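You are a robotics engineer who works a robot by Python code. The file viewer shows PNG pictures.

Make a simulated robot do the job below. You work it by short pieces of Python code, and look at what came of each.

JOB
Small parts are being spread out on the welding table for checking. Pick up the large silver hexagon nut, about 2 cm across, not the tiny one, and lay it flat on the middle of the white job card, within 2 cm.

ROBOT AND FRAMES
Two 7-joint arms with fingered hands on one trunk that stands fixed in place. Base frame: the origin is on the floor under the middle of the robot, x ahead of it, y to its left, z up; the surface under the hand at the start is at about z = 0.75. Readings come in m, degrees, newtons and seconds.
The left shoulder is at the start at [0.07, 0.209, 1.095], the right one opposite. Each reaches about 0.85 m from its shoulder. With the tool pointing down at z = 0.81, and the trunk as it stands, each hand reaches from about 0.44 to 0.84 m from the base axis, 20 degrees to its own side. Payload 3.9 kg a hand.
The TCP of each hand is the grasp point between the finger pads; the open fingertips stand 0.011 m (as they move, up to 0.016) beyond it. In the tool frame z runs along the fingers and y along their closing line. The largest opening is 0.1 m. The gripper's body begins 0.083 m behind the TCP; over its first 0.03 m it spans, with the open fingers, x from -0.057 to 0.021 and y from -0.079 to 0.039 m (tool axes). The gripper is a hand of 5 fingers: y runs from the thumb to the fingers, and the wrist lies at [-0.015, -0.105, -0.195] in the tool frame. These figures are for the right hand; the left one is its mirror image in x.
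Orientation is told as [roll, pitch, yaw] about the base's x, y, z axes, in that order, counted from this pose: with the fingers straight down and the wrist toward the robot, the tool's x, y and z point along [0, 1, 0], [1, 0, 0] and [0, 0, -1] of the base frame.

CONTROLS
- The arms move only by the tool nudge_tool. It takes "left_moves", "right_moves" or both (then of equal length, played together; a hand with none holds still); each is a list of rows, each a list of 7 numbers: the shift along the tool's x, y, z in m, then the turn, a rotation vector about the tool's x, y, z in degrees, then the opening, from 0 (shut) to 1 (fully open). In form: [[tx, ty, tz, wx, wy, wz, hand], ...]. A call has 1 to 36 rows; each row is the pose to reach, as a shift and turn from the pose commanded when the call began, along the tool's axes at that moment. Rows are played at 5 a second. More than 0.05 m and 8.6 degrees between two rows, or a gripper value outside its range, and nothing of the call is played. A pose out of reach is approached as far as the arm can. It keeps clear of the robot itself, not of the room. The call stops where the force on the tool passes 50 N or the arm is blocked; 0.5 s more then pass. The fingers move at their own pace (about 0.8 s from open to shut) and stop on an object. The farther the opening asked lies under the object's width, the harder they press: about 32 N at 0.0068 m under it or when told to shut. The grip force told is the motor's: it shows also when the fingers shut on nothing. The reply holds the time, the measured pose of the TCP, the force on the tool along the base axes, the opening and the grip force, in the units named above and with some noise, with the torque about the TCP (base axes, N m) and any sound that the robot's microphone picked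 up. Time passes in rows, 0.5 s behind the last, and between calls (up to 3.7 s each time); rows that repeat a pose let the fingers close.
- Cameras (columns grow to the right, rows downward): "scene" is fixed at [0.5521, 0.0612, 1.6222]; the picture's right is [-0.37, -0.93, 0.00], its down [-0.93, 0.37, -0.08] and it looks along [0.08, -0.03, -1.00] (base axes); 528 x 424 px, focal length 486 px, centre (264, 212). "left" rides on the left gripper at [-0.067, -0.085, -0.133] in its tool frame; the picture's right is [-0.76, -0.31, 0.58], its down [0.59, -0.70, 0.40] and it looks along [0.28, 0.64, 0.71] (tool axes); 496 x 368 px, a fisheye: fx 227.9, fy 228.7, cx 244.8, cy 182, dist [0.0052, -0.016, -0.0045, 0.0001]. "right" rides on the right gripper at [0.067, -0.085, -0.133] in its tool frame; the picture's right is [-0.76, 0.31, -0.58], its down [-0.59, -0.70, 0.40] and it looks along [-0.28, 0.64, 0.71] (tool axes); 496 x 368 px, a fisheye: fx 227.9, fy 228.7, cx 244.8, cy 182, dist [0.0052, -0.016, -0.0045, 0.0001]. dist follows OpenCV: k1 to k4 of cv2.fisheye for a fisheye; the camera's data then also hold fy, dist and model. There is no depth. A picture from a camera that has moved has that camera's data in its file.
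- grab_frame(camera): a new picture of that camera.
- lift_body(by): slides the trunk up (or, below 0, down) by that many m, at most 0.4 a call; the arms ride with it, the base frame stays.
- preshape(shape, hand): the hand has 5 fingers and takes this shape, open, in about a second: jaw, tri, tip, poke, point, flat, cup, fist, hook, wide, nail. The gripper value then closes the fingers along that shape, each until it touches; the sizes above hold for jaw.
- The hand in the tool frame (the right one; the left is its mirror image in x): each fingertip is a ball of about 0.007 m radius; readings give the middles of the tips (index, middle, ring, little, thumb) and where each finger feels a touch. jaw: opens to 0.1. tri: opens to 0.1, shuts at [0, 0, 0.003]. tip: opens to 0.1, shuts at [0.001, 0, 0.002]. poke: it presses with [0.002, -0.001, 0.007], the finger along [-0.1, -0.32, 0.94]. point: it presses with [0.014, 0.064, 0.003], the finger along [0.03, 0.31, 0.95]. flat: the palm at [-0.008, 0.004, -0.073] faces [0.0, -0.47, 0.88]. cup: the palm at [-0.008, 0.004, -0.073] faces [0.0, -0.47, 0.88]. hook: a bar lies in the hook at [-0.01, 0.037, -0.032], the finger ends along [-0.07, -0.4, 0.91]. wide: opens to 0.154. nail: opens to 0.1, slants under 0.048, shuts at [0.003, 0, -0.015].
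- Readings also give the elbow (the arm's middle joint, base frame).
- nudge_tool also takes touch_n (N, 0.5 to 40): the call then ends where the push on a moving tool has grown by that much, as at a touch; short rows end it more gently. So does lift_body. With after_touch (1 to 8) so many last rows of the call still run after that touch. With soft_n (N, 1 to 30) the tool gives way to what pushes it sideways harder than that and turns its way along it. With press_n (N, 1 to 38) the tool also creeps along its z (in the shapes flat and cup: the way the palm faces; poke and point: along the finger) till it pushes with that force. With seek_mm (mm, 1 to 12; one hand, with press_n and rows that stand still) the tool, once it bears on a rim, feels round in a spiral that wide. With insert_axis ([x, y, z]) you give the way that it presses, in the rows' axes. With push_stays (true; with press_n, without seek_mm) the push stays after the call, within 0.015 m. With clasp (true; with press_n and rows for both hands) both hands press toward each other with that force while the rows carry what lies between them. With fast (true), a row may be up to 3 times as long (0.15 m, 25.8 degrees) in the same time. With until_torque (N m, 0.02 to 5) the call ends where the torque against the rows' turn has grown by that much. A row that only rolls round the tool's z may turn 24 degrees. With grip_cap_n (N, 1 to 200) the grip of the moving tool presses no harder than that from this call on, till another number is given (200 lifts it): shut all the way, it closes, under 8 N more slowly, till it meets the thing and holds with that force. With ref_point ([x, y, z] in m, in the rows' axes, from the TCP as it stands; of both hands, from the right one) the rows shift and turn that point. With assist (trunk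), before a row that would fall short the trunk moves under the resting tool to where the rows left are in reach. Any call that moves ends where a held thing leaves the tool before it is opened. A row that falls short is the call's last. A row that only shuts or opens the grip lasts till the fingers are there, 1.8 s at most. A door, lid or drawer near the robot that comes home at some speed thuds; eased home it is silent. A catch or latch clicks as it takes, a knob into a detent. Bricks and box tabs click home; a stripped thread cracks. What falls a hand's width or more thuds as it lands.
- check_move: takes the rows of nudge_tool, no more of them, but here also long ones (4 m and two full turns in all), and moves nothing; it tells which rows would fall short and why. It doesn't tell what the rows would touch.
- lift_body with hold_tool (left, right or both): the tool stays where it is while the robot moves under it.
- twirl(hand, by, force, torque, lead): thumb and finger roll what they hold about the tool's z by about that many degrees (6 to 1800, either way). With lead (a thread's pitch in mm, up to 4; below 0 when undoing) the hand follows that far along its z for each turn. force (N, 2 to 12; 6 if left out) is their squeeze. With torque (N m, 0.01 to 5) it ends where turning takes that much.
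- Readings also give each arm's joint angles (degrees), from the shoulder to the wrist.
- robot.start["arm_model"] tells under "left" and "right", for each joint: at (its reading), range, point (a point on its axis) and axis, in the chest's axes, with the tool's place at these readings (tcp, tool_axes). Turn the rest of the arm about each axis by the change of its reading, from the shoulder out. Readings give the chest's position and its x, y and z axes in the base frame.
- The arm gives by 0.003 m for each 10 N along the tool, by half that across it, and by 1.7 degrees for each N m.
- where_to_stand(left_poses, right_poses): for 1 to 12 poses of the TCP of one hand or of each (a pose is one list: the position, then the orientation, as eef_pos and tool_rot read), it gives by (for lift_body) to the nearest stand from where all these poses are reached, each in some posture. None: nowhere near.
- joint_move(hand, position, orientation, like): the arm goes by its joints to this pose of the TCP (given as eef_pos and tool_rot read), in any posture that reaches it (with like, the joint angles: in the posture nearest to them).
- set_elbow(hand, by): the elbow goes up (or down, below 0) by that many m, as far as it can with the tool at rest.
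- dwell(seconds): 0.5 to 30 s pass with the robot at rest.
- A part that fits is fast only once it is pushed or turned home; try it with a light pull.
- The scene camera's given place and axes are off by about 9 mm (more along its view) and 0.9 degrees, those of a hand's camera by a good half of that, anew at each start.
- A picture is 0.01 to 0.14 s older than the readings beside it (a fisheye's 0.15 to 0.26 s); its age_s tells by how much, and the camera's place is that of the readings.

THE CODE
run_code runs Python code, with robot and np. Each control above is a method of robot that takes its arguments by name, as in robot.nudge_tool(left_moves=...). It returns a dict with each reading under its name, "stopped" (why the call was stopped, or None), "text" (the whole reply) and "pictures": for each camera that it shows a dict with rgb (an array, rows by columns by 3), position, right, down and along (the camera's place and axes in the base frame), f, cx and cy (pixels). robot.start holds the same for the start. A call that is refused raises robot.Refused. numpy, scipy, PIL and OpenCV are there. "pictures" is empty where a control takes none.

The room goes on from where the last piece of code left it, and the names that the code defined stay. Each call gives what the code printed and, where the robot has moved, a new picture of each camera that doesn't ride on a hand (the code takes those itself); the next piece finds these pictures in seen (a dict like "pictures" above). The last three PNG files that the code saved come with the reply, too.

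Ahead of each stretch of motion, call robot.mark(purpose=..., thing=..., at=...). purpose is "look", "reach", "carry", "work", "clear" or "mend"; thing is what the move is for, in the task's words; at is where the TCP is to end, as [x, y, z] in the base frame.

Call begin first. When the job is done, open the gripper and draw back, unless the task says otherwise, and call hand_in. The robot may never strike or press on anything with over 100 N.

Request:
begin()

```text
The code runs in /workdir/runs/start0.
clock: 0.0
left_eef_pos: [0.5438, 0.2506, 1.0253]
left_tool_rot: [0.0, -0.1, 0.0]
left_force: [0.0, -0.3, -0.2]
left_wrist_torque: [-0.03, -0.03, -0.03]
left_opening: 0.0998
left_grasp_force: 0.1
left_shape: jaw
left_fingertips: [[-0.0062, 0.0547, 0.0008], [0.0112, 0.0574, 0.0039], [0.0282, 0.0581, -0.0003], [0.0427, 0.0537, -0.0211], [0.0002, -0.0573, 0.0026]]
left_joint angles: [162.3, 54.8, 26.6, 113.6, 80.4, 61.5, -151.2]
left_elbow: [0.1499, 0.4344, 1.2521]
right_eef_pos: [0.5501, -0.2371, 0.9382]
right_tool_rot: [0.1, -0.1, 0.0]
right_force: [0.0, 0.0, -0.4]
right_wrist_torque: [0.0, 0.0, 0.01]
right_opening: 0.0999
right_grasp_force: 0.0
right_shape: jaw
right_fingertips: [[0.0057, 0.0542, 0.0004], [-0.0111, 0.0573, 0.004], [-0.0284, 0.0566, 0.0001], [-0.0429, 0.0527, -0.0206], [0.0004, -0.0578, 0.0027]]
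right_joint angles: [157.2, -16.0, -15.6, 117.1, -107.0, 25.2, 100.8]
right_elbow: [0.2054, -0.1359, 1.3419]
trunk travel left (down, up): [-0.737, 0.103]
chest position: [0.0013, 0.0001, 1.0956]
chest axes: [[1.0, 0.0, 0.0], [0.0, 1.0, 0.0], [0.0, 0.0, 1.0]]
at 0 s; pictures: scene
```

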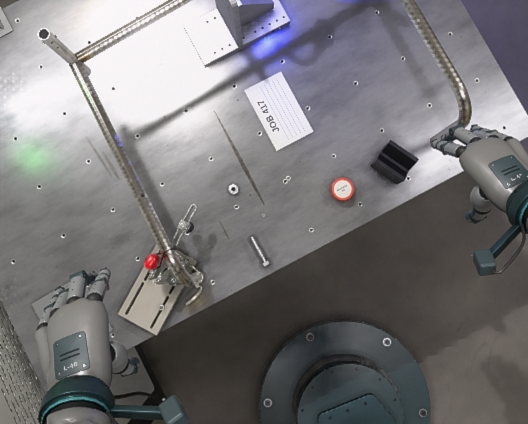

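```python
from PIL import Image
import cv2
print(robot.start.keys())
P=robot.start['pictures']
for k,v in P.items(): print(k,{a:b for a,b in v.items() if a!='rgb'})
def save(rgb,name,s=2,box=None):
    im=Image.fromarray(rgb)
    if box: im=im.crop(box)
    im=im.resize((int(im.width*s),int(im.height*s)),Image.BICUBIC); im.save(name)
save(P['scene']['rgb'],'s.png',2.5)
L=robot.grab_frame(camera='left'); R=robot.grab_frame(camera='right')
print(L['text'])
save(L['pictures']['left']['rgb'],'l.png'); save(R['pictures']['right']['rgb'],'r.png')
for v in (L['pictures']['left'],R['pictures']['right']): print({a:b for a,b in v.items() if a!='rgb'})
print(robot.start['arm_model'])
```

```text
dict_keys(['stopped', 'text', 'clock', 'left_eef_pos', 'left_tool_rot', 'left_force', 'left_wrist_torque', 'left_opening', 'left_grasp_force', 'left_shape', 'left_fingertips', 'left_joint angles', 'left_elbow', 'right_eef_pos', 'right_tool_rot', 'right_force', 'right_wrist_torque', 'right_opening', 'right_grasp_force', 'right_shape', 'right_fingertips', 'right_joint angles', 'right_elbow', 'trunk travel left (down, up)', 'chest position', 'chest axes', 'pictures', 'arm_model'])
scene {'position': array([0.5521, 0.0612, 1.6222]), 'right': array([-0.3675, -0.93  ,  0.    ]), 'down': array([-0.9267,  0.3662, -0.0839]), 'along': array([ 0.078 , -0.0308, -0.9965]), 'f': 486.3, 'cx': 264.0, 'cy': 212.0, 'age_s': 0.037}
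right {'position': array([ 0.464 , -0.172 ,  1.0722]), 'right': array([ 0.3074, -0.7563,  0.5775]), 'down': array([-0.7024, -0.5898, -0.3986]), 'along': array([ 0.6421, -0.2831, -0.7125]), 'f': 227.9, 'cx': 244.8, 'cy': 182.0, 'fy': 228.7, 'dist': array([ 0.0052, -0.016 , -0.0045,  0.0001]), 'model': 'fisheye', 'age_s': 0.249}
left {'position': array([0.4593, 0.1825, 1.1597]), 'right': array([-0.3064, -0.7565, -0.5777]), 'down': array([-0.7037,  0.5888, -0.3978]), 'along': array([ 0.6411,  0.2846, -0.7128]), 'f': 227.9, 'cx': 244.8, 'cy': 182.0, 'fy': 228.7, 'dist': array([ 0.0052, -0.016 , -0.0045,  0.0001]), 'model': 'fisheye', 'age_s': 0.253}
taken
{'position': array([0.4593, 0.1825, 1.1597]), 'right': array([-0.3064, -0.7565, -0.5777]), 'down': array([-0.7037,  0.5888, -0.3978]), 'along': array([ 0.6411,  0.2846, -0.7128]), 'f': 227.9, 'cx': 244.8, 'cy': 182.0, 'fy': 228.7, 'dist': array([ 0.0052, -0.016 , -0.0045,  0.0001]), 'model': 'fisheye', 'age_s': 0.253}
{'position': array([ 0.464 , -0.172 ,  1.0722]), 'right': array([ 0.3074, -0.7563,  0.5775]), 'down': array([-0.7024, -0.5898, -0.3986]), 'along': array([ 0.6421, -0.2831, -0.7125]), 'f': 227.9, 'cx': 244.8, 'cy': 182.0, 'fy': 228.7, 'dist': array([ 0.0052, -0.016 , -0.0045,  0.0001]), 'model': 'fisheye', 'age_s': 0.249}
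{'left': {'at': [162.26, 54.84, 26.64, 113.65, 80.41, 61.48, -151.23], 'range': [[-66.0, 170.0], [-23.0, 147.0], [-147.0, 147.0], [2.0, 144.0], [-164.0, 164.0], [-164.0, 164.0], [-172.0, 172.0]], 'point': [[0.07, 0.1395, 0.0], [0.07, 0.2087, 0.0], [0.0851, 0.2794, 0.0474], [0.1491, 0.4366, 0.1603], [0.2529, 0.395, 0.16], [0.4388, 0.2657, 0.1257], [0.4719, 0.2657, 0.0818]], 'axis': [[0.0, -1.0, 0.0], [-0.9525, 0.0, 0.3047], [-0.1754, -0.8176, -0.5484], [0.2043, 0.5147, -0.8327], [-0.8118, 0.5644, 0.1497], [0.0315, 0.7591, 0.6503], [-0.602, -0.0001, 0.7985]], 'slides': [False, False, False, False, False, False, False], 'tcp': [0.5441, 0.2507, -0.0692], 'tool_axes': [[-0.0002, 1.0, 0.0], [1.0, 0.0002, 0.0002], [0.0002, 0.0, -1.0]]}, 'right': {'at': [157.24, -15.96, -15.56, 117.08, -107.01, 25.23, 100.82], 'range': [[-66.0, 170.0], [-23.0, 147.0], [-147.0, 147.0], [2.0, 144.0], [-164.0, 164.0], [-164.0, 164.0], [-172.0, 172.0]], 'point': [[0.07, -0.1395, 0.0], [0.07, -0.2087, 0.0], [0.1021, -0.185, 0.0766], [0.2044, -0.1372, 0.2464], [0.2963, -0.1717, 0.193], [0.4446, -0.2529, 0.0384], [0.4777, -0.2529, -0.0055]], 'axis': [[0.0, -1.0, 0.0], [0.9221, 0.0, -0.3869], [0.372, 0.2749, 0.8866], [0.1449, 0.9262, -0.348], [0.647, -0.3548, -0.6749], [0.9802, 0.1626, 0.1131], [0.6024, 0.0001, -0.7982]], 'slides': [False, False, False, False, False, False, False], 'tcp': [0.5499, -0.2379, -0.1565], 'tool_axes': [[-0.0001, 1.0, 0.0], [1.0, 0.0001, 0.0007], [0.0007, 0.0, -1.0]]}}
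at 0 s; pictures: s.png, l.png, r.png
```

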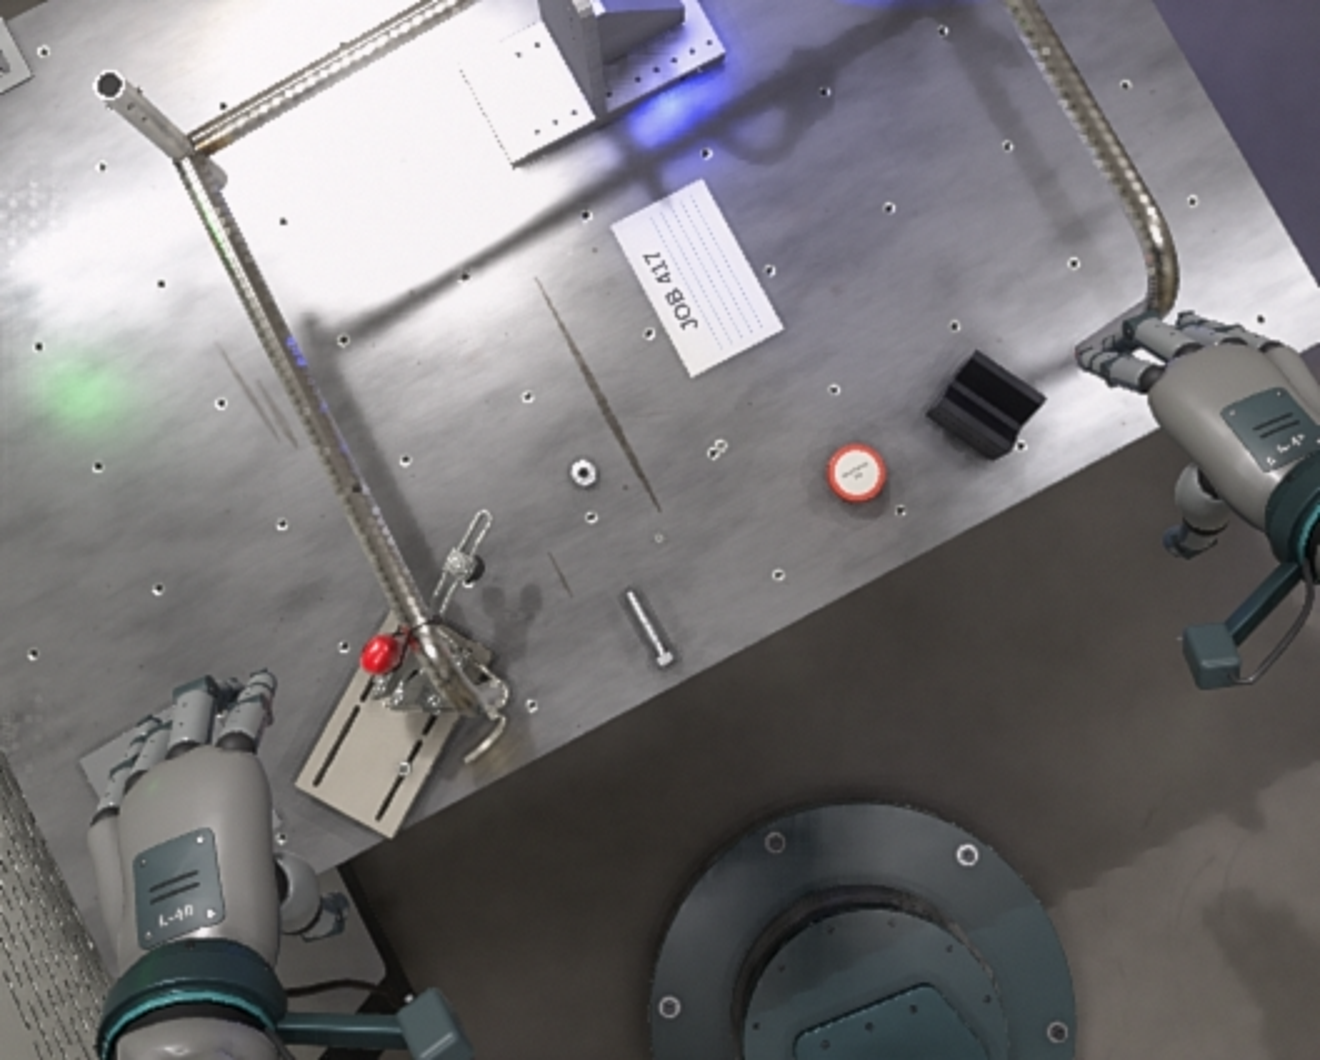

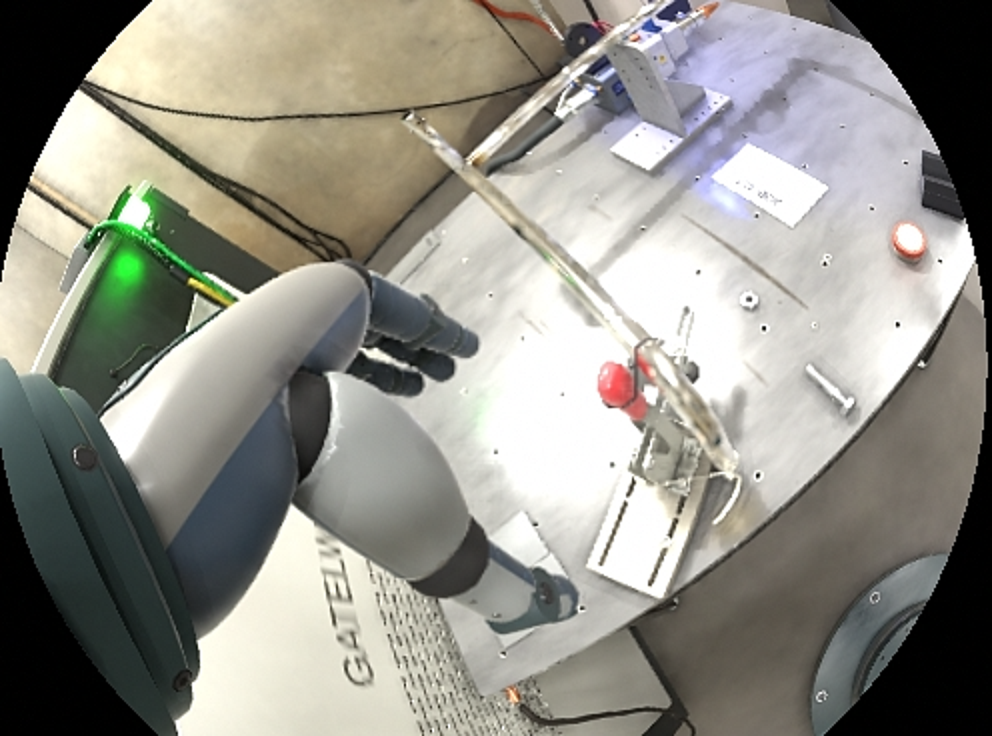

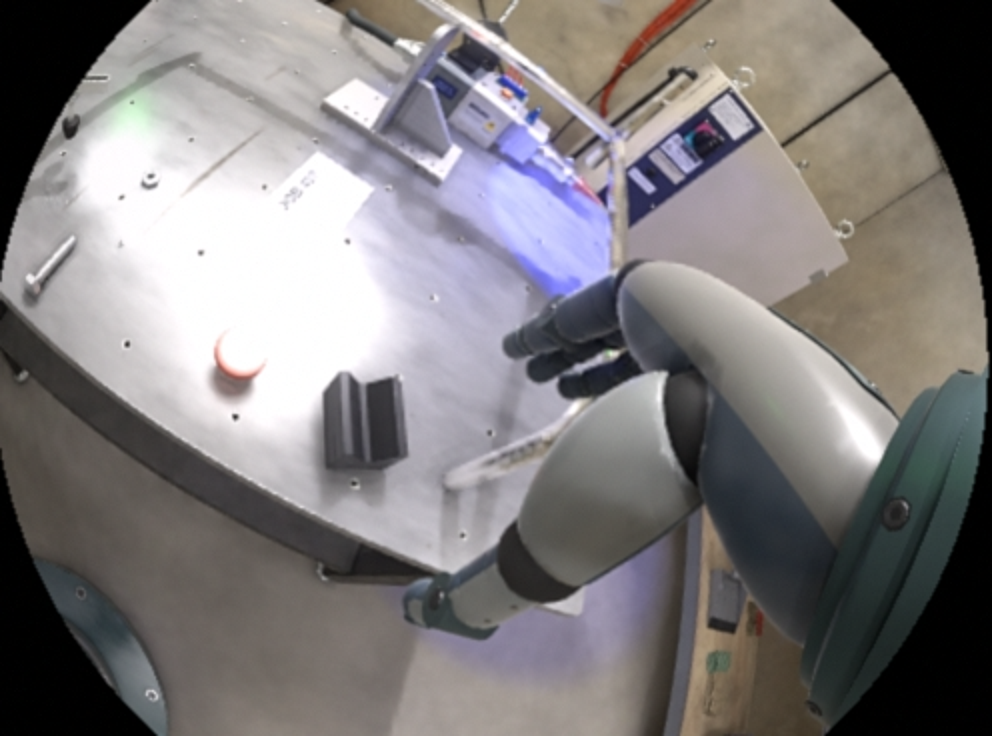

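```python
S=P['scene']; Lp=L['pictures']['left']; Rp=R['pictures']['right']
def ray(c,u,v):
    if c.get('model')=='fisheye':
        K=np.array([[c['f'],0,c['cx']],[0,c['fy'],c['cy']],[0,0,1]])
        x=(u-c['cx'])/c['f']; y=(v-c['cy'])/c['fy']; td=np.hypot(x,y); k=c['dist']; t=td
        for i in range(20):
            f=t*(1+k[0]*t**2+k[1]*t**4+k[2]*t**6+k[3]*t**8)-td
            df=1+3*k[0]*t**2+5*k[1]*t**4+7*k[2]*t**6+9*k[3]*t**8
            t-=f/df
        d=np.array([np.sin(t)*x/td,np.sin(t)*y/td,np.cos(t)])
    else:
        d=np.array([(u-c['cx'])/c['f'],(v-c['cy'])/c['f'],1.])
    d=d[0]*c['right']+d[1]*c['down']+d[2]*c['along']
    return np.array(c['position']),d/np.linalg.norm(d)
def proj(c,p):
    d=np.array(p)-c['position']; x,y,z=d@c['right'],d@c['down'],d@c['along']
    if c.get('model')=='fisheye':
        r=np.hypot(x,y); t=np.arctan2(r,z); k=c['dist']
        td=t*(1+k[0]*t**2+k[1]*t**4+k[2]*t**6+k[3]*t**8)
        return np.array([c['cx']+c['f']*td*x/r,c['cy']+c['fy']*td*y/r])
    return np.array([c['cx']+c['f']*x/z,c['cy']+c['f']*y/z])
def onz(c,u,v,z):
    o,d=ray(c,u,v); return o+d*(z-o[2])/d[2]
def tri(rs):
    A=np.zeros((3,3));b=np.zeros(3)
    for o,d in rs:
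        M=np.eye(3)-np.outer(d,d);A+=M;b+=M@o
    p=np.linalg.solve(A,b)
    return p,[round(float(np.linalg.norm(np.cross(p-o,d))),4) for o,d in rs]
np.set_printoptions(precision=4,suppress=True)
print('nut',tri([ray(S,233.2,188.8),ray(Lp,374.5,149.5),ray(Rp,75,90)]))
print('nut z.755',onz(S,233.2,188.8,.755),onz(Lp,374.5,149.5,.755),onz(Rp,75,90,.755))
print('bolthead',tri([ray(S,665/2.5,659/2.5),ray(Lp,847/2,405/2),ray(Rp,33/2,285/2)]))
for s,l,r in [((611,226),(712,179),None),((702,180),(749,143),(317,152)),((783,329),(828,187),(374,188)),((693,377),(794,226),None)]:
    rs=[ray(S,s[0]/2.5,s[1]/2.5),ray(Lp,l[0]/2,l[1]/2)]+([ray(Rp,r[0]/2,r[1]/2)] if r else [])
    print('card',tri(rs),onz(S,s[0]/2.5,s[1]/2.5,.75))
print('post top',tri([ray(S,109/2.5,85/2.5),ray(Lp,411/2,118/2)]))
print('joint',tri([ray(S,187/2.5,152/2.5),ray(Lp,470/2,168/2)]))
print('red knob',tri([ray(S,379/2.5,653/2.5),ray(Lp,615/2,383/2)]))
print('clamp tip',tri([ray(S,485/2.5,513/2.5),ray(Lp,688/2,309/2),ray(Rp,105/2,78/2)]))
print('tube at clamp',tri([ray(S,420/2.5,625/2.5),ray(Lp,650/2,348/2)]))
print('tube end',tri([ray(S,470/2.5,762/2.5),ray(Lp,716/2,522/2)]))
print('right foot',tri([ray(S,1080/2.5,358/2.5),ray(Rp,450/2,482/2)]))
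print('red tin',tri([ray(S,857/2.5,473/2.5),ray(Lp,909/2,240/2),ray(Rp,240/2,350/2)]))
save(S['rgb'],'s.png',7,(150,130,310,290)); save(Lp['rgb'],'l.png',6,(280,100,450,280)); save(Rp['rgb'],'r.png',6,(0,20,200,180))
```

```text
nut (array([0.6791, 0.0669, 0.7524]), [0.0036, 0.0036, 0.0026])
nut z.755 [0.6792 0.0705 0.755 ] [0.6799 0.0643 0.755 ] [0.6744 0.0631 0.755 ]
bolthead (array([0.5333, 0.0616, 0.7559]), [0.0032, 0.0029, 0.002])
card (array([ 0.8398, -0.0158,  0.7542]), [0.0019, 0.0019]) [ 0.8423 -0.0147  0.75  ]
card (array([ 0.8092, -0.0612,  0.8004]), [0.0289, 0.0054, 0.0286]) [ 0.85   -0.0898  0.75  ]
card (array([ 0.718 , -0.0965,  0.8145]), [0.008, 0.0343, 0.0415]) [ 0.7243 -0.1034  0.75  ]
card (array([ 0.7118, -0.0301,  0.7592]), [0.0028, 0.0028]) [ 0.7154 -0.0291  0.75  ]
post top (array([0.9192, 0.218 , 1.0135]), [0.0048, 0.0048])
joint (array([0.9165, 0.2114, 0.9252]), [0.0056, 0.0056])
red knob (array([0.5994, 0.2114, 0.9233]), [0.0036, 0.0036])
clamp tip (array([0.6635, 0.1355, 0.8383]), [0.0034, 0.0032, 0.0011])
tube at clamp (array([0.6048, 0.183 , 0.9242]), [0.0047, 0.0047])
tube end (array([0.5176, 0.2104, 0.7953]), [0.0015, 0.0015])
right foot (array([ 0.6254, -0.3059,  0.7433]), [0.0061, 0.0061])
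red tin (array([ 0.6049, -0.1128,  0.7644]), [0.0024, 0.0015, 0.0013])
at 0 s; pictures: s.png, l.png, r.png
```

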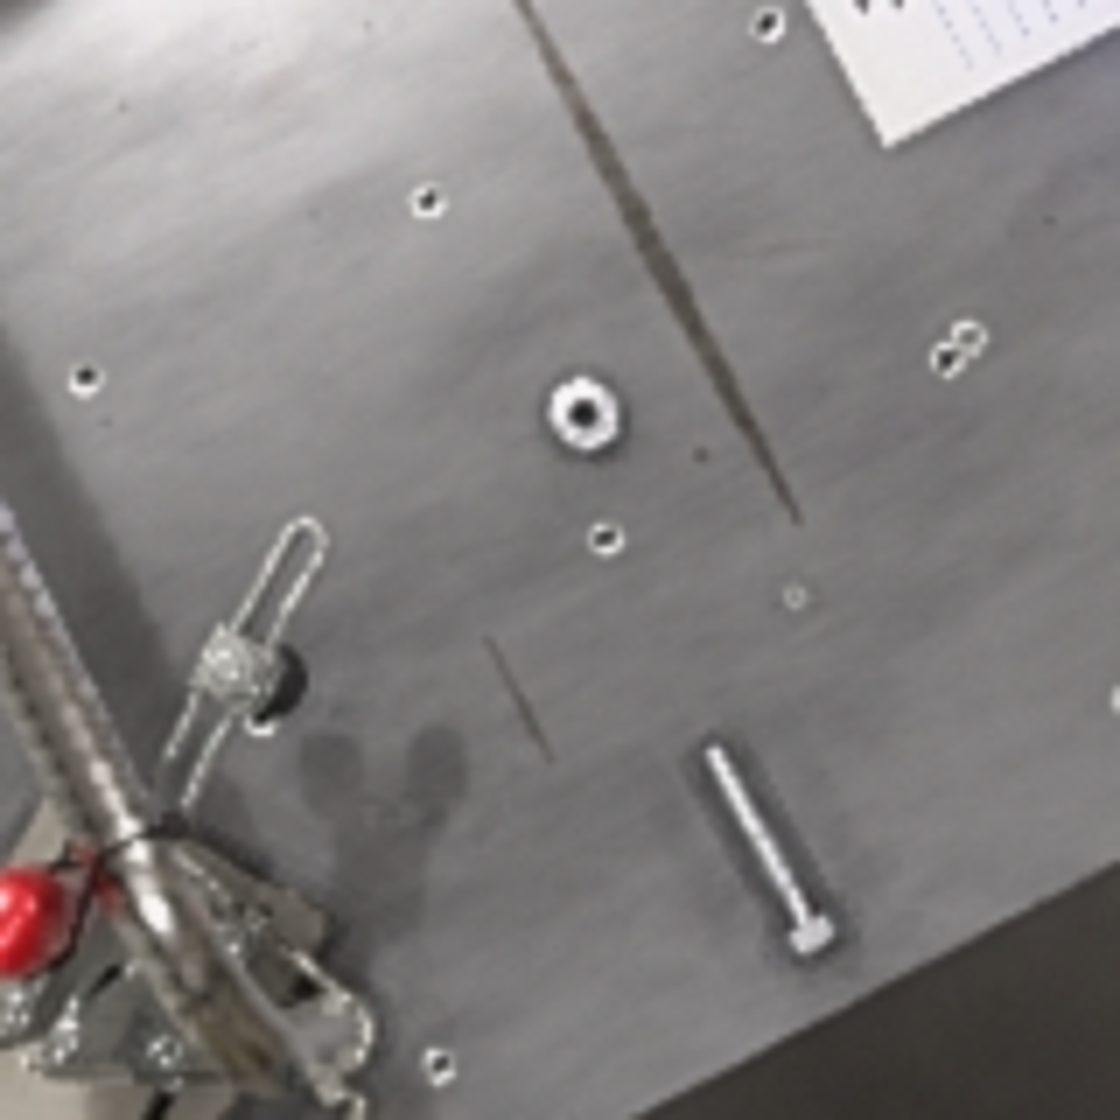

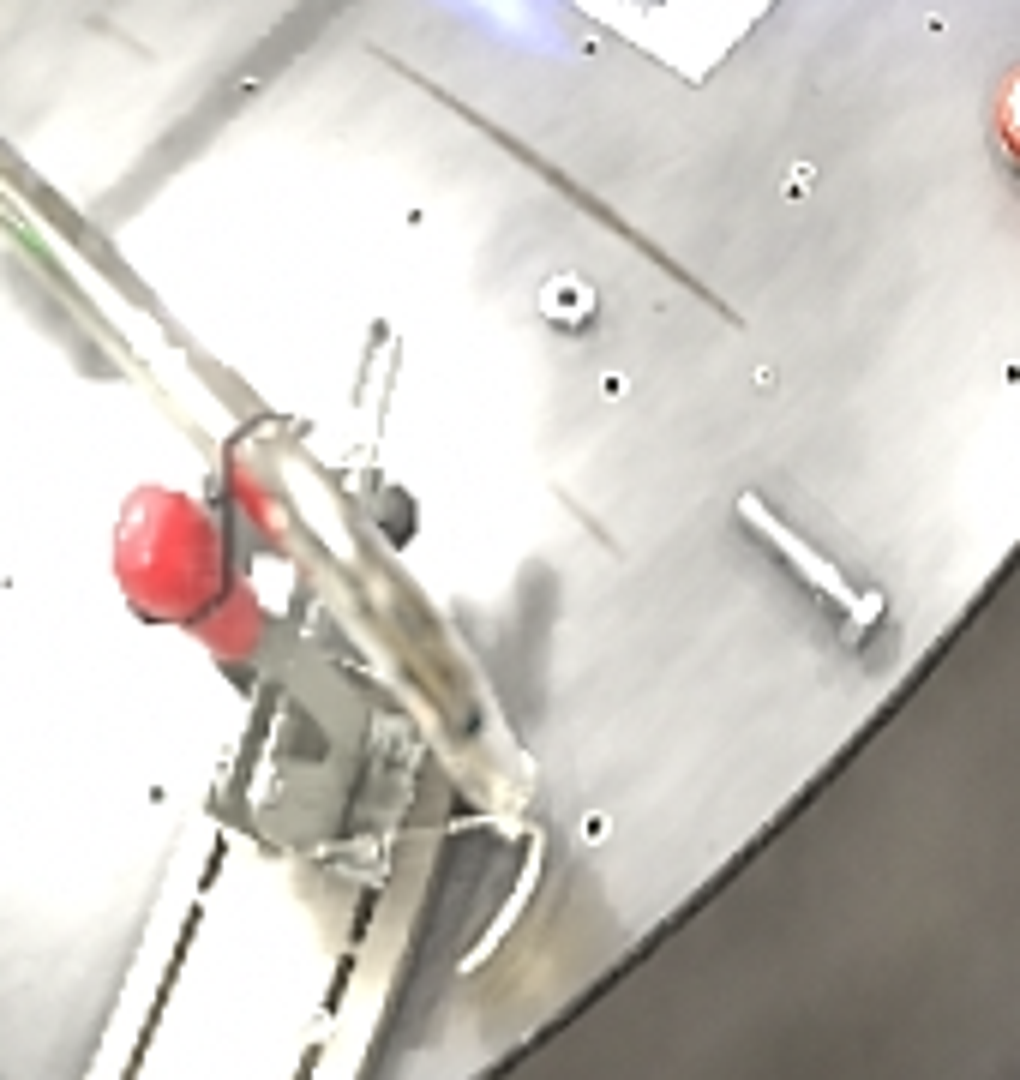

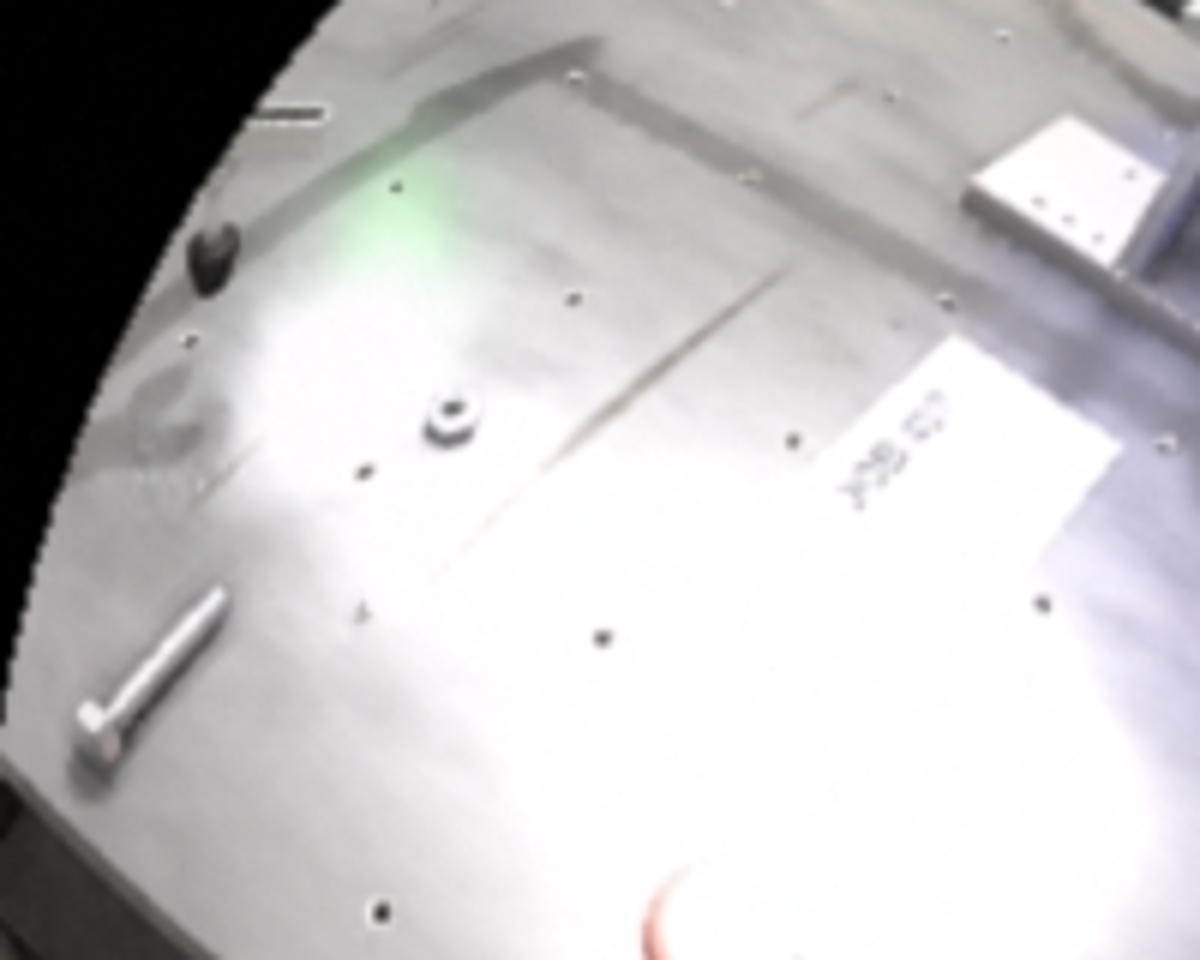

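```python
def avg(cam,n=8):
    fr=[robot.grab_frame(camera=cam)['pictures'][cam] for i in range(n)]
    c=dict(fr[-1]); c['rgb']=np.mean([f['rgb'].astype(float) for f in fr],0).round().astype(np.uint8); return c
S0=avg('scene'); L0=avg('left'); R0=avg('right')
def projv(c,Pn):
    d=Pn-c['position']; x,y,z=d@c['right'],d@c['down'],d@c['along']
    if c.get('model')=='fisheye':
        r=np.hypot(x,y); t=np.arctan2(r,z); k=c['dist']
        td=t*(1+k[0]*t**2+k[1]*t**4+k[2]*t**6+k[3]*t**8)
        return c['cx']+c['f']*td*x/r,c['cy']+c['fy']*td*y/r
    return c['cx']+c['f']*x/z,c['cy']+c['f']*y/z
def ortho(c,ctr,half,z,n=600):
    # up = +x, left = +y
    g=np.linspace(half,-half,n); X,Y=np.meshgrid(ctr[0]+g,ctr[1]+g,indexing='ij')
    u,v=projv(c,np.stack([X,Y,np.full_like(X,z)],-1))
    return cv2.remap(c['rgb'],(u-.5).astype(np.float32),(v-.5).astype(np.float32),cv2.INTER_CUBIC)
im=np.hstack([ortho(c,(0.678,0.066),0.03,0.757,450) for c in (S0,L0,R0)])
Image.fromarray(im).save('o.png')
Image.fromarray(ortho(S0,(0.72,-0.05),0.35,0.75,1000)).save('o2.png')
for uv in [(1160,300),(1160,230),(1020,0)]: print(onz(S,uv[0]/2.5,uv[1]/2.5,.925))
print(robot.where_to_stand(right_poses=[[0.678,0.066,0.75,0,0,30],[0.783,-0.059,0.75,0,0,20]]))
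```

```text
[ 0.6247 -0.2819  0.925 ]
[ 0.6632 -0.2987  0.925 ]
[ 0.8231 -0.2771  0.925 ]
{'stopped': None, 'text': 'by: None', 'by': None, 'pictures': {}}
at 0 s; pictures: scene, o.png, o2.png
```

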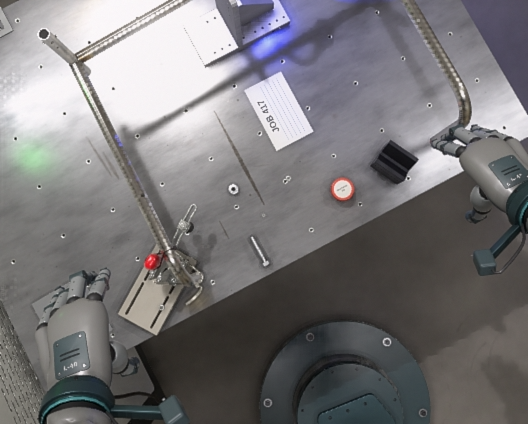

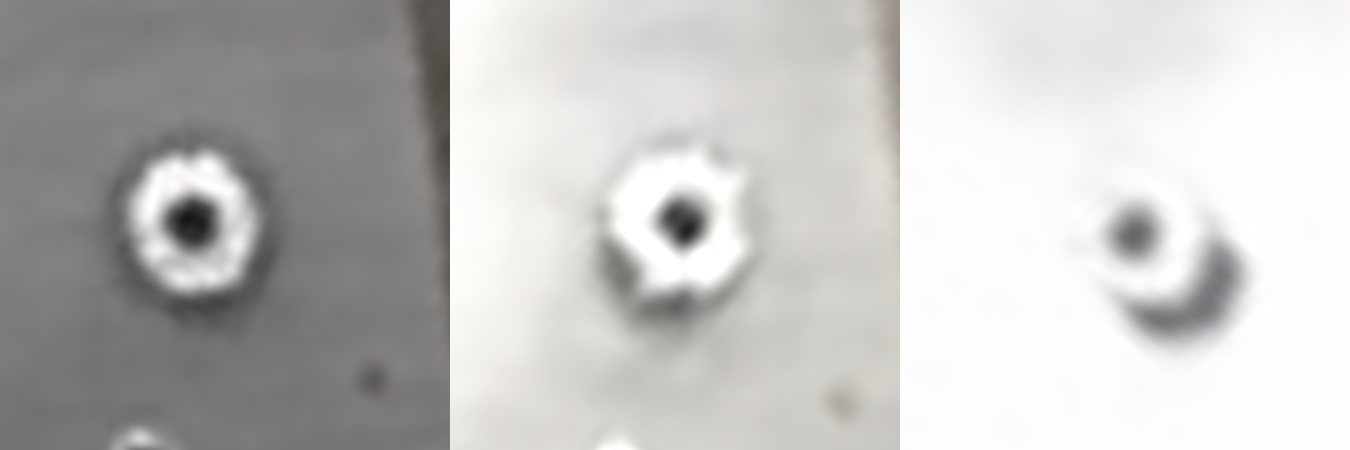

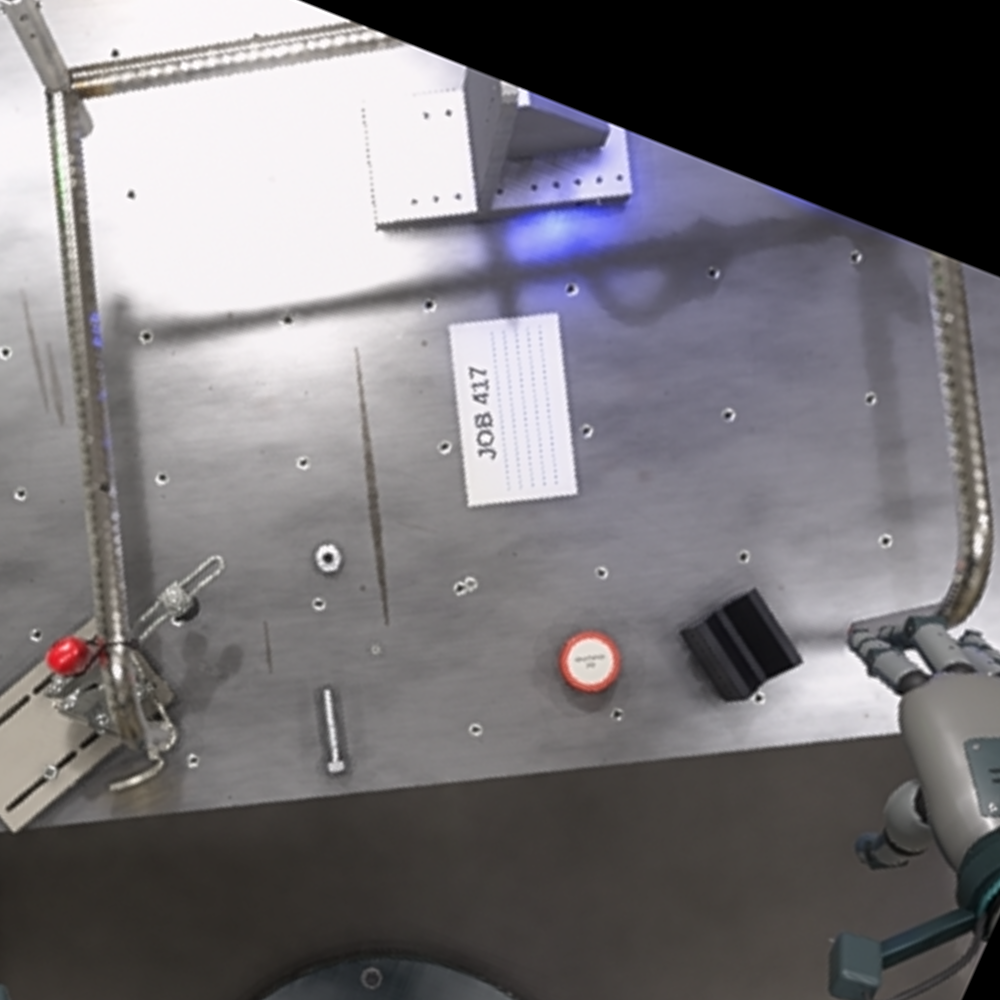

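```python
from scipy.spatial.transform import Rotation as Rot
R0m=np.array([[0,1,0],[1,0,0],[0,0,-1.]]).T
def Rof(rpy): return Rot.from_euler('xyz',rpy,degrees=True).as_matrix()@R0m
for hand in ('right','left'):
  for nm,p in (('nut',[0.678,0.066,0.75]),('card',[0.783,-0.059,0.75])):
    print(hand,nm,[(y,robot.where_to_stand(**{hand+'_poses':[p+[0,0,y]]})['by']) for y in (-60,-30,-15,0,15,30,45,60,90)])
def row(p0,Rm0,p,Rm,h):
    return list(Rm0.T@(np.array(p)-p0))+list(Rot.from_matrix(Rm0.T@Rm).as_rotvec(degrees=True))+[h]
st=robot.start
pr=np.array(st['right_eef_pos']); Rr=Rof(st['right_tool_rot'])
for y in (0,30,60):
    print(y,robot.check_move(right_moves=[row(pr,Rr,[0.678,0.066,0.83],Rof([0,0,y]),1),row(pr,Rr,[0.678,0.066,0.75],Rof([0,0,y]),1),row(pr,Rr,[0.783,-0.059,0.75],Rof([0,0,0]),1)])['text'])
```

```text
right nut [(-60, None), (-30, None), (-15, -0.1), (0, -0.1), (15, -0.1), (30, -0.1), (45, -0.1), (60, None), (90, None)]
right card [(-60, None), (-30, None), (-15, None), (0, None), (15, None), (30, None), (45, None), (60, None), (90, None)]
left nut [(-60, -0.1), (-30, -0.1), (-15, -0.1), (0, -0.1), (15, -0.1), (30, -0.1), (45, -0.1), (60, -0.1), (90, None)]
left card [(-60, None), (-30, None), (-15, None), (0, None), (15, None), (30, None), (45, None), (60, None), (90, None)]
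0 right hand would fall short: row 1, 2, 3 (row 1: the arm would meet the robot's body; short by 0.21 m and 0.0 degrees; the last pose is in reach with the trunk moved by -0.1 m; with assist the robot looks for a place from which the rows are in reach)
right fingertips at the last pose, as now bent (base frame): [[0.838, -0.054, 0.75], [0.84, -0.071, 0.746], [0.84, -0.088, 0.75], [0.836, -0.103, 0.771], [0.725, -0.06, 0.747]]
30 right hand would fall short: row 3 (row 3: joint 2, 7 at its end (1 is at the shoulder); short by 0.028 m and 5.0 degrees; the last pose is in reach with the trunk moved by -0.1 m; with assist the robot looks for a place from which the rows are in reach)
right fingertips at the last pose, as now bent (base frame): [[0.838, -0.054, 0.75], [0.84, -0.071, 0.746], [0.84, -0.088, 0.75], [0.836, -0.103, 0.771], [0.725, -0.06, 0.747]]
60 right hand would fall short: row 3 (row 3: joint 7 at its end (1 is at the shoulder); short by 0.025 m and 9.0 degrees; the last pose is in reach with the trunk moved by -0.1 m; with assist the robot looks for a place from which the rows are in reach)
right fingertips at the last pose, as now bent (base frame): [[0.838, -0.054, 0.75], [0.84, -0.071, 0.746], [0.84, -0.088, 0.75], [0.836, -0.103, 0.771], [0.725, -0.06, 0.747]]
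at 0 s; pictures: scene
```

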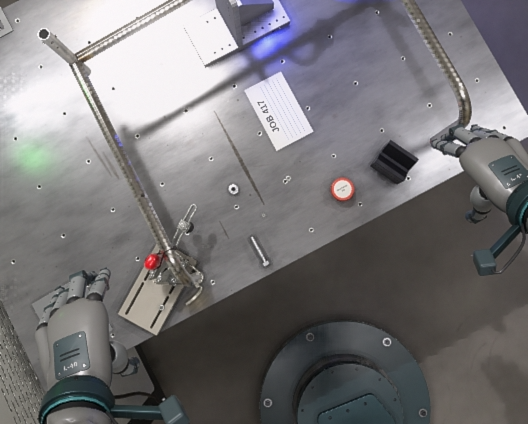

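```python
def path(p0,rpy0,wps):
    # wps: list of (p,rpy,h,n)
    out=[];p=np.array(p0,float);r=np.array(rpy0,float)
    for q,s,h,n in wps:
        q=np.array(q,float);s=np.array(s,float)
        for i in range(1,n+1):
            out.append((p+(q-p)*i/n,r+(s-r)*i/n,h))
        p,r=q,s
    return out
def rows(p0,Rm0,pts): return [row(p0,Rm0,p,Rof(r),h) for p,r,h in pts]
for yn in (0,15,30,45,55,60):
  for yc in (15,30,45,60):
    pts=path(pr,[0,0,0],[([0.66,0.04,0.85],[0,0,yn],1,10),([0.678,0.066,0.745],[0,0,yn],1,4),([0.678,0.066,0.79],[0,0,yn],1,2),([0.783,-0.059,0.79],[0,0,yc],1,6),([0.783,-0.059,0.745],[0,0,yc],1,2)])
    t=robot.check_move(right_moves=rows(pr,Rr,pts))['text'].split('\n')[0]
    print(yn,yc,t[:260])
```

```text
0 15 right hand would fall short: row 5, 6, 7, 8, 9, 10, 11, 12, 13, 14, 15, 16, 17, 18, 19, 20, 22, 23, 24 (row 5: the arm would meet the robot's body; short by 0.021 m and 0.0 degrees; the last pose is in reach with the trunk moved by -0.1 m; with assist the robo
0 30 right hand would fall short: row 5, 6, 7, 8, 9, 10, 11, 12, 13, 14, 15, 16, 17, 18, 19, 22, 23, 24 (row 5: the arm would meet the robot's body; short by 0.021 m and 0.0 degrees; no clear posture reaches the last pose from here; with assist the robot looks for 
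0 45 right hand would fall short: row 5, 6, 7, 8, 9, 10, 11, 12, 13, 14, 15, 16, 17, 18, 21, 22, 23, 24 (row 5: the arm would meet the robot's body; short by 0.021 m and 0.0 degrees; no clear posture reaches the last pose from here; with assist the robot looks for 
0 60 right hand would fall short: row 5, 6, 7, 8, 9, 10, 11, 12, 13, 14, 15, 16, 17, 18, 21, 22, 23, 24 (row 5: the arm would meet the robot's body; short by 0.021 m and 0.0 degrees; no clear posture reaches the last pose from here; with assist the robot looks for 
15 15 right hand would fall short: row 7, 8, 9, 10, 11, 12, 13, 14, 15, 16, 17, 18, 22, 23, 24 (row 7: the arm would meet the robot's body; short by 0.018 m and 1.0 degrees; the last pose is in reach with the trunk moved by -0.1 m; with assist the robot looks for a 
15 30 right hand would fall short: row 7, 8, 9, 10, 11, 12, 13, 14, 15, 16, 17, 22, 23, 24 (row 7: the arm would meet the robot's body; short by 0.018 m and 1.0 degrees; no clear posture reaches the last pose from here; with assist the robot looks for a place from w
15 45 right hand would fall short: row 7, 8, 9, 10, 11, 12, 13, 14, 15, 16, 17, 21, 22, 23, 24 (row 7: the arm would meet the robot's body; short by 0.018 m and 1.0 degrees; no clear posture reaches the last pose from here; with assist the robot looks for a place fr
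15 60 right hand would fall short: row 7, 8, 9, 10, 11, 12, 13, 14, 15, 16, 17, 20, 21, 22, 23, 24 (row 7: the arm would meet the robot's body; short by 0.018 m and 1.0 degrees; no clear posture reaches the last pose from here; with assist the robot looks for a plac
30 15 right hand would fall short: row 22, 23, 24 (row 22: the arm is stretched; short by 0.01 m and 1.0 degrees; the last pose is in reach with the trunk moved by -0.1 m; with assist the robot looks for a place from which the rows are in reach)
30 30 right hand would fall short: row 21, 22, 23, 24 (row 21: the arm is stretched; short by 0.003 m and 0.0 degrees; no clear posture reaches the last pose from here; with assist the robot looks for a place from which the rows are in reach)
30 45 right hand would fall short: row 21, 22, 23, 24 (row 21: the arm is stretched; short by 0.025 m and 2.0 degrees; no clear posture reaches the last pose from here; with assist the robot looks for a place from which the rows are in reach)
30 60 right hand would fall short: row 20, 21, 22, 23, 24 (row 20: the arm is stretched; short by 0.015 m and 3.0 degrees; no clear posture reaches the last pose from here; with assist the robot looks for a place from which the rows are in reach)
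45 15 right hand would fall short: row 22, 23, 24 (row 22: the arm is stretched; short by 0.013 m and 2.0 degrees; the last pose is in reach with the trunk moved by -0.1 m; with assist the robot looks for a place from which the rows are in reach)
45 30 right hand would fall short: row 21, 22, 23, 24 (row 21: the arm is stretched; short by 0.009 m and 1.0 degrees; no clear posture reaches the last pose from here; with assist the robot looks for a place from which the rows are in reach)
45 45 right hand would fall short: row 20, 21, 22, 23, 24 (row 20: the arm is stretched; short by 0.008 m and 0.0 degrees; no clear posture reaches the last pose from here; with assist the robot looks for a place from which the rows are in reach)
45 60 right hand would fall short: row 20, 21, 22, 23, 24 (row 20: the arm is stretched; short by 0.029 m and 3.0 degrees; no clear posture reaches the last pose from here; with assist the robot looks for a place from which the rows are in reach)
55 15 right hand would fall short: row 22, 23, 24 (row 22: the arm is stretched; short by 0.014 m and 3.0 degrees; the last pose is in reach with the trunk moved by -0.1 m; with assist the robot looks for a place from which the rows are in reach)
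55 30 right hand would fall short: row 21, 22, 23, 24 (row 21: the arm is stretched; short by 0.016 m and 2.0 degrees; no clear posture reaches the last pose from here; with assist the robot looks for a place from which the rows are in reach)
55 45 right hand would fall short: row 20, 21, 22, 23, 24 (row 20: the arm is stretched; short by 0.019 m and 1.0 degrees; no clear posture reaches the last pose from here; with assist the robot looks for a place from which the rows are in reach)
55 60 right hand would fall short: row 19, 20, 21, 22, 23, 24 (row 19: the arm is stretched; short by 0.017 m and 0.0 degrees; no clear posture reaches the last pose from here; with assist the robot looks for a place from which the rows are in reach)
60 15 right hand would fall short: row 22, 23, 24 (row 22: the arm is stretched; short by 0.015 m and 4.0 degrees; the last pose is in reach with the trunk moved by -0.1 m; with assist the robot looks for a place from which the rows are in reach)
60 30 right hand would fall short: row 21, 22, 23, 24 (row 21: the arm is stretched; short by 0.02 m and 3.0 degrees; no clear posture reaches the last pose from here; with assist the robot looks for a place from which the rows are in reach)
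60 45 right hand would fall short: row 20, 21, 22, 23, 24 (row 20: the arm is stretched; short by 0.029 m and 2.0 degrees; no clear posture reaches the last pose from here; with assist the robot looks for a place from which the rows are in reach)
60 60 right hand would fall short: row 19, 20, 21, 22, 23, 24 (row 19: the arm is stretched; short by 0.026 m and 0.0 degrees; no clear posture reaches the last pose from here; with assist the robot looks for a place from which the rows are in reach)
at 0 s; pictures: scene
```

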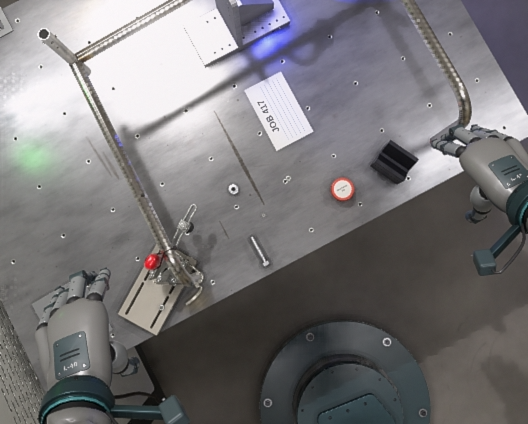

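```python
for dz in (0.08,0.12,0.16):
 for yn,yc,pc in ((0,0,0),(58,0,0),(58,15,0),(58,30,0),(58,15,-4),(58,30,-4),(58,30,-8)):
    D=np.array([0,0,dz])
    pts=path(pr,[0,0,0],[(pr+D,[0,0,0],1,3),(D+[0.66,0.04,0.85],[0,0,yn],1,10),(D+[0.678,0.066,0.745],[0,0,yn],1,4),(D+[0.678,0.066,0.79],[0,0,yn],1,2),(D+[0.783,-0.059,0.79],[0,pc,yc],1,8),(D+[0.783,-0.059,0.745],[0,pc,yc],1,2)])
    t=robot.check_move(right_moves=rows(pr,Rr,pts))['text'].split('\n')[0]
    print(dz,yn,yc,pc,t[:200])
```

```text
0.08 0 0 0 right hand would fall short: row 8, 9, 10, 11, 12, 13, 14, 15, 16, 17, 18, 19, 20, 21, 22, 23, 24, 25, 26, 27, 28, 29 (row 8: the arm would meet the robot's body; short by 0.019 m and 0.0 degrees; ano
0.08 58 0 0 every row is in reach
0.08 58 15 0 every row is in reach
0.08 58 30 0 right hand would fall short: row 27, 28, 29 (row 27: the arm is stretched; short by 0.02 m and 3.0 degrees; no clear posture reaches the last pose from here; it does with the tool turned by [15.0, -26
0.08 58 15 -4 every row is in reach
0.08 58 30 -4 every row is in reach
0.08 58 30 -8 every row is in reach
0.12 0 0 0 right hand would fall short: row 7, 8, 9, 10, 11, 12, 13, 14, 15, 16, 17, 18, 19, 20, 21, 22, 23, 24, 25, 26, 27, 28, 29 (row 7: the arm would meet the robot's body; short by 0.031 m and 0.0 degrees; 
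0.12 58 0 0 every row is in reach
0.12 58 15 0 every row is in reach
0.12 58 30 0 right hand would fall short: row 27, 28, 29 (row 27: the arm is stretched; short by 0.019 m and 3.0 degrees; no clear posture reaches the last pose from here; it does with the tool turned by [15.0, -2
0.12 58 15 -4 every row is in reach
0.12 58 30 -4 every row is in reach
0.12 58 30 -8 every row is in reach
0.16 0 0 0 right hand would fall short: row 3, 4, 5, 6, 7, 8, 9, 10, 11, 12, 13, 14, 15, 16, 17, 18, 19, 20, 21, 22, 23, 24, 25, 26, 27, 28, 29 (row 3: the arm would meet the robot's body; short by 0.028 m and 0
0.16 58 0 0 right hand would fall short: row 3, 4 (row 3: the arm would meet the robot's body; short by 0.028 m and 0.0 degrees; another posture of the arm reaches the last pose; with assist the robot looks for a
0.16 58 15 0 right hand would fall short: row 3, 4 (row 3: the arm would meet the robot's body; short by 0.028 m and 0.0 degrees; another posture of the arm reaches the last pose; with assist the robot looks for a
0.16 58 30 0 right hand would fall short: row 3, 4, 26, 27, 28, 29 (row 3: the arm would meet the robot's body; short by 0.028 m and 0.0 degrees; no clear posture reaches the last pose from here; it does with the 
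0.16 58 15 -4 right hand would fall short: row 3, 4 (row 3: the arm would meet the robot's body; short by 0.028 m and 0.0 degrees; another posture of the arm reaches the last pose; with assist the robot looks for a
0.16 58 30 -4 right hand would fall short: row 3, 4 (row 3: the arm would meet the robot's body; short by 0.028 m and 0.0 degrees; another posture of the arm reaches the last pose; with assist the robot looks for a
0.16 58 30 -8 right hand would fall short: row 3, 4 (row 3: the arm would meet the robot's body; short by 0.028 m and 0.0 degrees; another posture of the arm reaches the last pose; with assist the robot looks for a
at 0 s; pictures: scene
```

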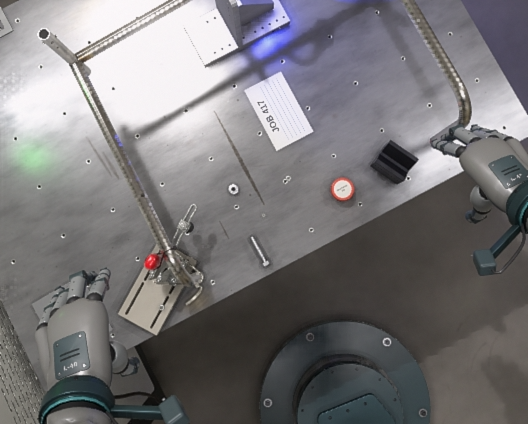

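```python
def ease(n):
    t=np.arange(1,n+1)/n; return 0.5*t+0.5*(t*t*(3-2*t))
cmd_p=pr.copy(); cmd_r=np.array([0.,0,0])
tgt=np.array([0.674,0.060,0.935]); 
pts=[(pr+(tgt-pr)*s,np.array([0,0,55*s]),1+(0.30-1)*min(1,s*1.3)) for s in ease(10)]
rw=rows(pr,Rr,pts)
ck=robot.check_move(right_moves=rw)['text']; print(ck)
if 'every row' in ck:
    robot.mark(purpose='reach',thing='large silver hexagon nut',at=[0.678,0.066,0.755])
    r=robot.preshape(shape='nail',hand='right')
    r=robot.nudge_tool(right_moves=rw); print(r['text'])
    R1=avg('right',6); save(R1['rgb'],'r.png',2.5)
```

```text
every row is in reach
right fingertips at the last pose, as now bent (base frame): [[0.7, 0.108, 0.935], [0.715, 0.1, 0.931], [0.729, 0.09, 0.935], [0.739, 0.078, 0.956], [0.641, 0.012, 0.932]]
clock: 3.4
left_eef_pos: [0.5439, 0.2507, 1.0253]
left_tool_rot: [0.0, -0.1, 0.0]
left_force: [0.4, -0.1, 0.1]
left_wrist_torque: [0.0, 0.02, 0.03]
left_opening: 0.0998
left_grasp_force: 0.0
left_shape: jaw
left_fingertips: [[-0.0062, 0.0547, 0.0008], [0.0112, 0.0574, 0.0039], [0.0282, 0.0581, -0.0003], [0.0427, 0.0537, -0.0211], [0.0002, -0.0573, 0.0026]]
left_joint angles: [162.3, 54.8, 26.7, 113.6, 80.5, 61.6, -151.3]
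left_elbow: [0.1489, 0.4382, 1.253]
right_eef_pos: [0.6747, 0.0615, 0.9325]
right_tool_rot: [-0.2, 0.1, 55.2]
right_force: [0.3, 0.3, -0.1]
right_wrist_torque: [-0.03, -0.03, -0.01]
right_opening: 0.0297
right_grasp_force: 0.0
right_shape: nail
right_fingertips: [[0.0023, 0.0219, -0.0138], [-0.0095, -0.0123, -0.0315], [-0.0242, -0.0173, -0.041], [-0.0334, -0.0159, -0.0494], [0.002, -0.0227, -0.0147]]
right_joint angles: [124.3, -21.0, -1.7, 54.1, -145.4, 53.8, 102.7]
right_elbow: [0.3113, -0.1074, 1.221]
right joints allow a turn about the tool's z of: [0.0, -20.0]
trunk travel left (down, up): [-0.737, 0.103]
chest position: [-0.0003, -0.0, 1.0952]
chest axes: [[1.0, 0.0, -0.0001], [0.0, 1.0, -0.0002], [0.0001, 0.0002, 1.0]]
at 3 s; pictures: scene, r.png
```

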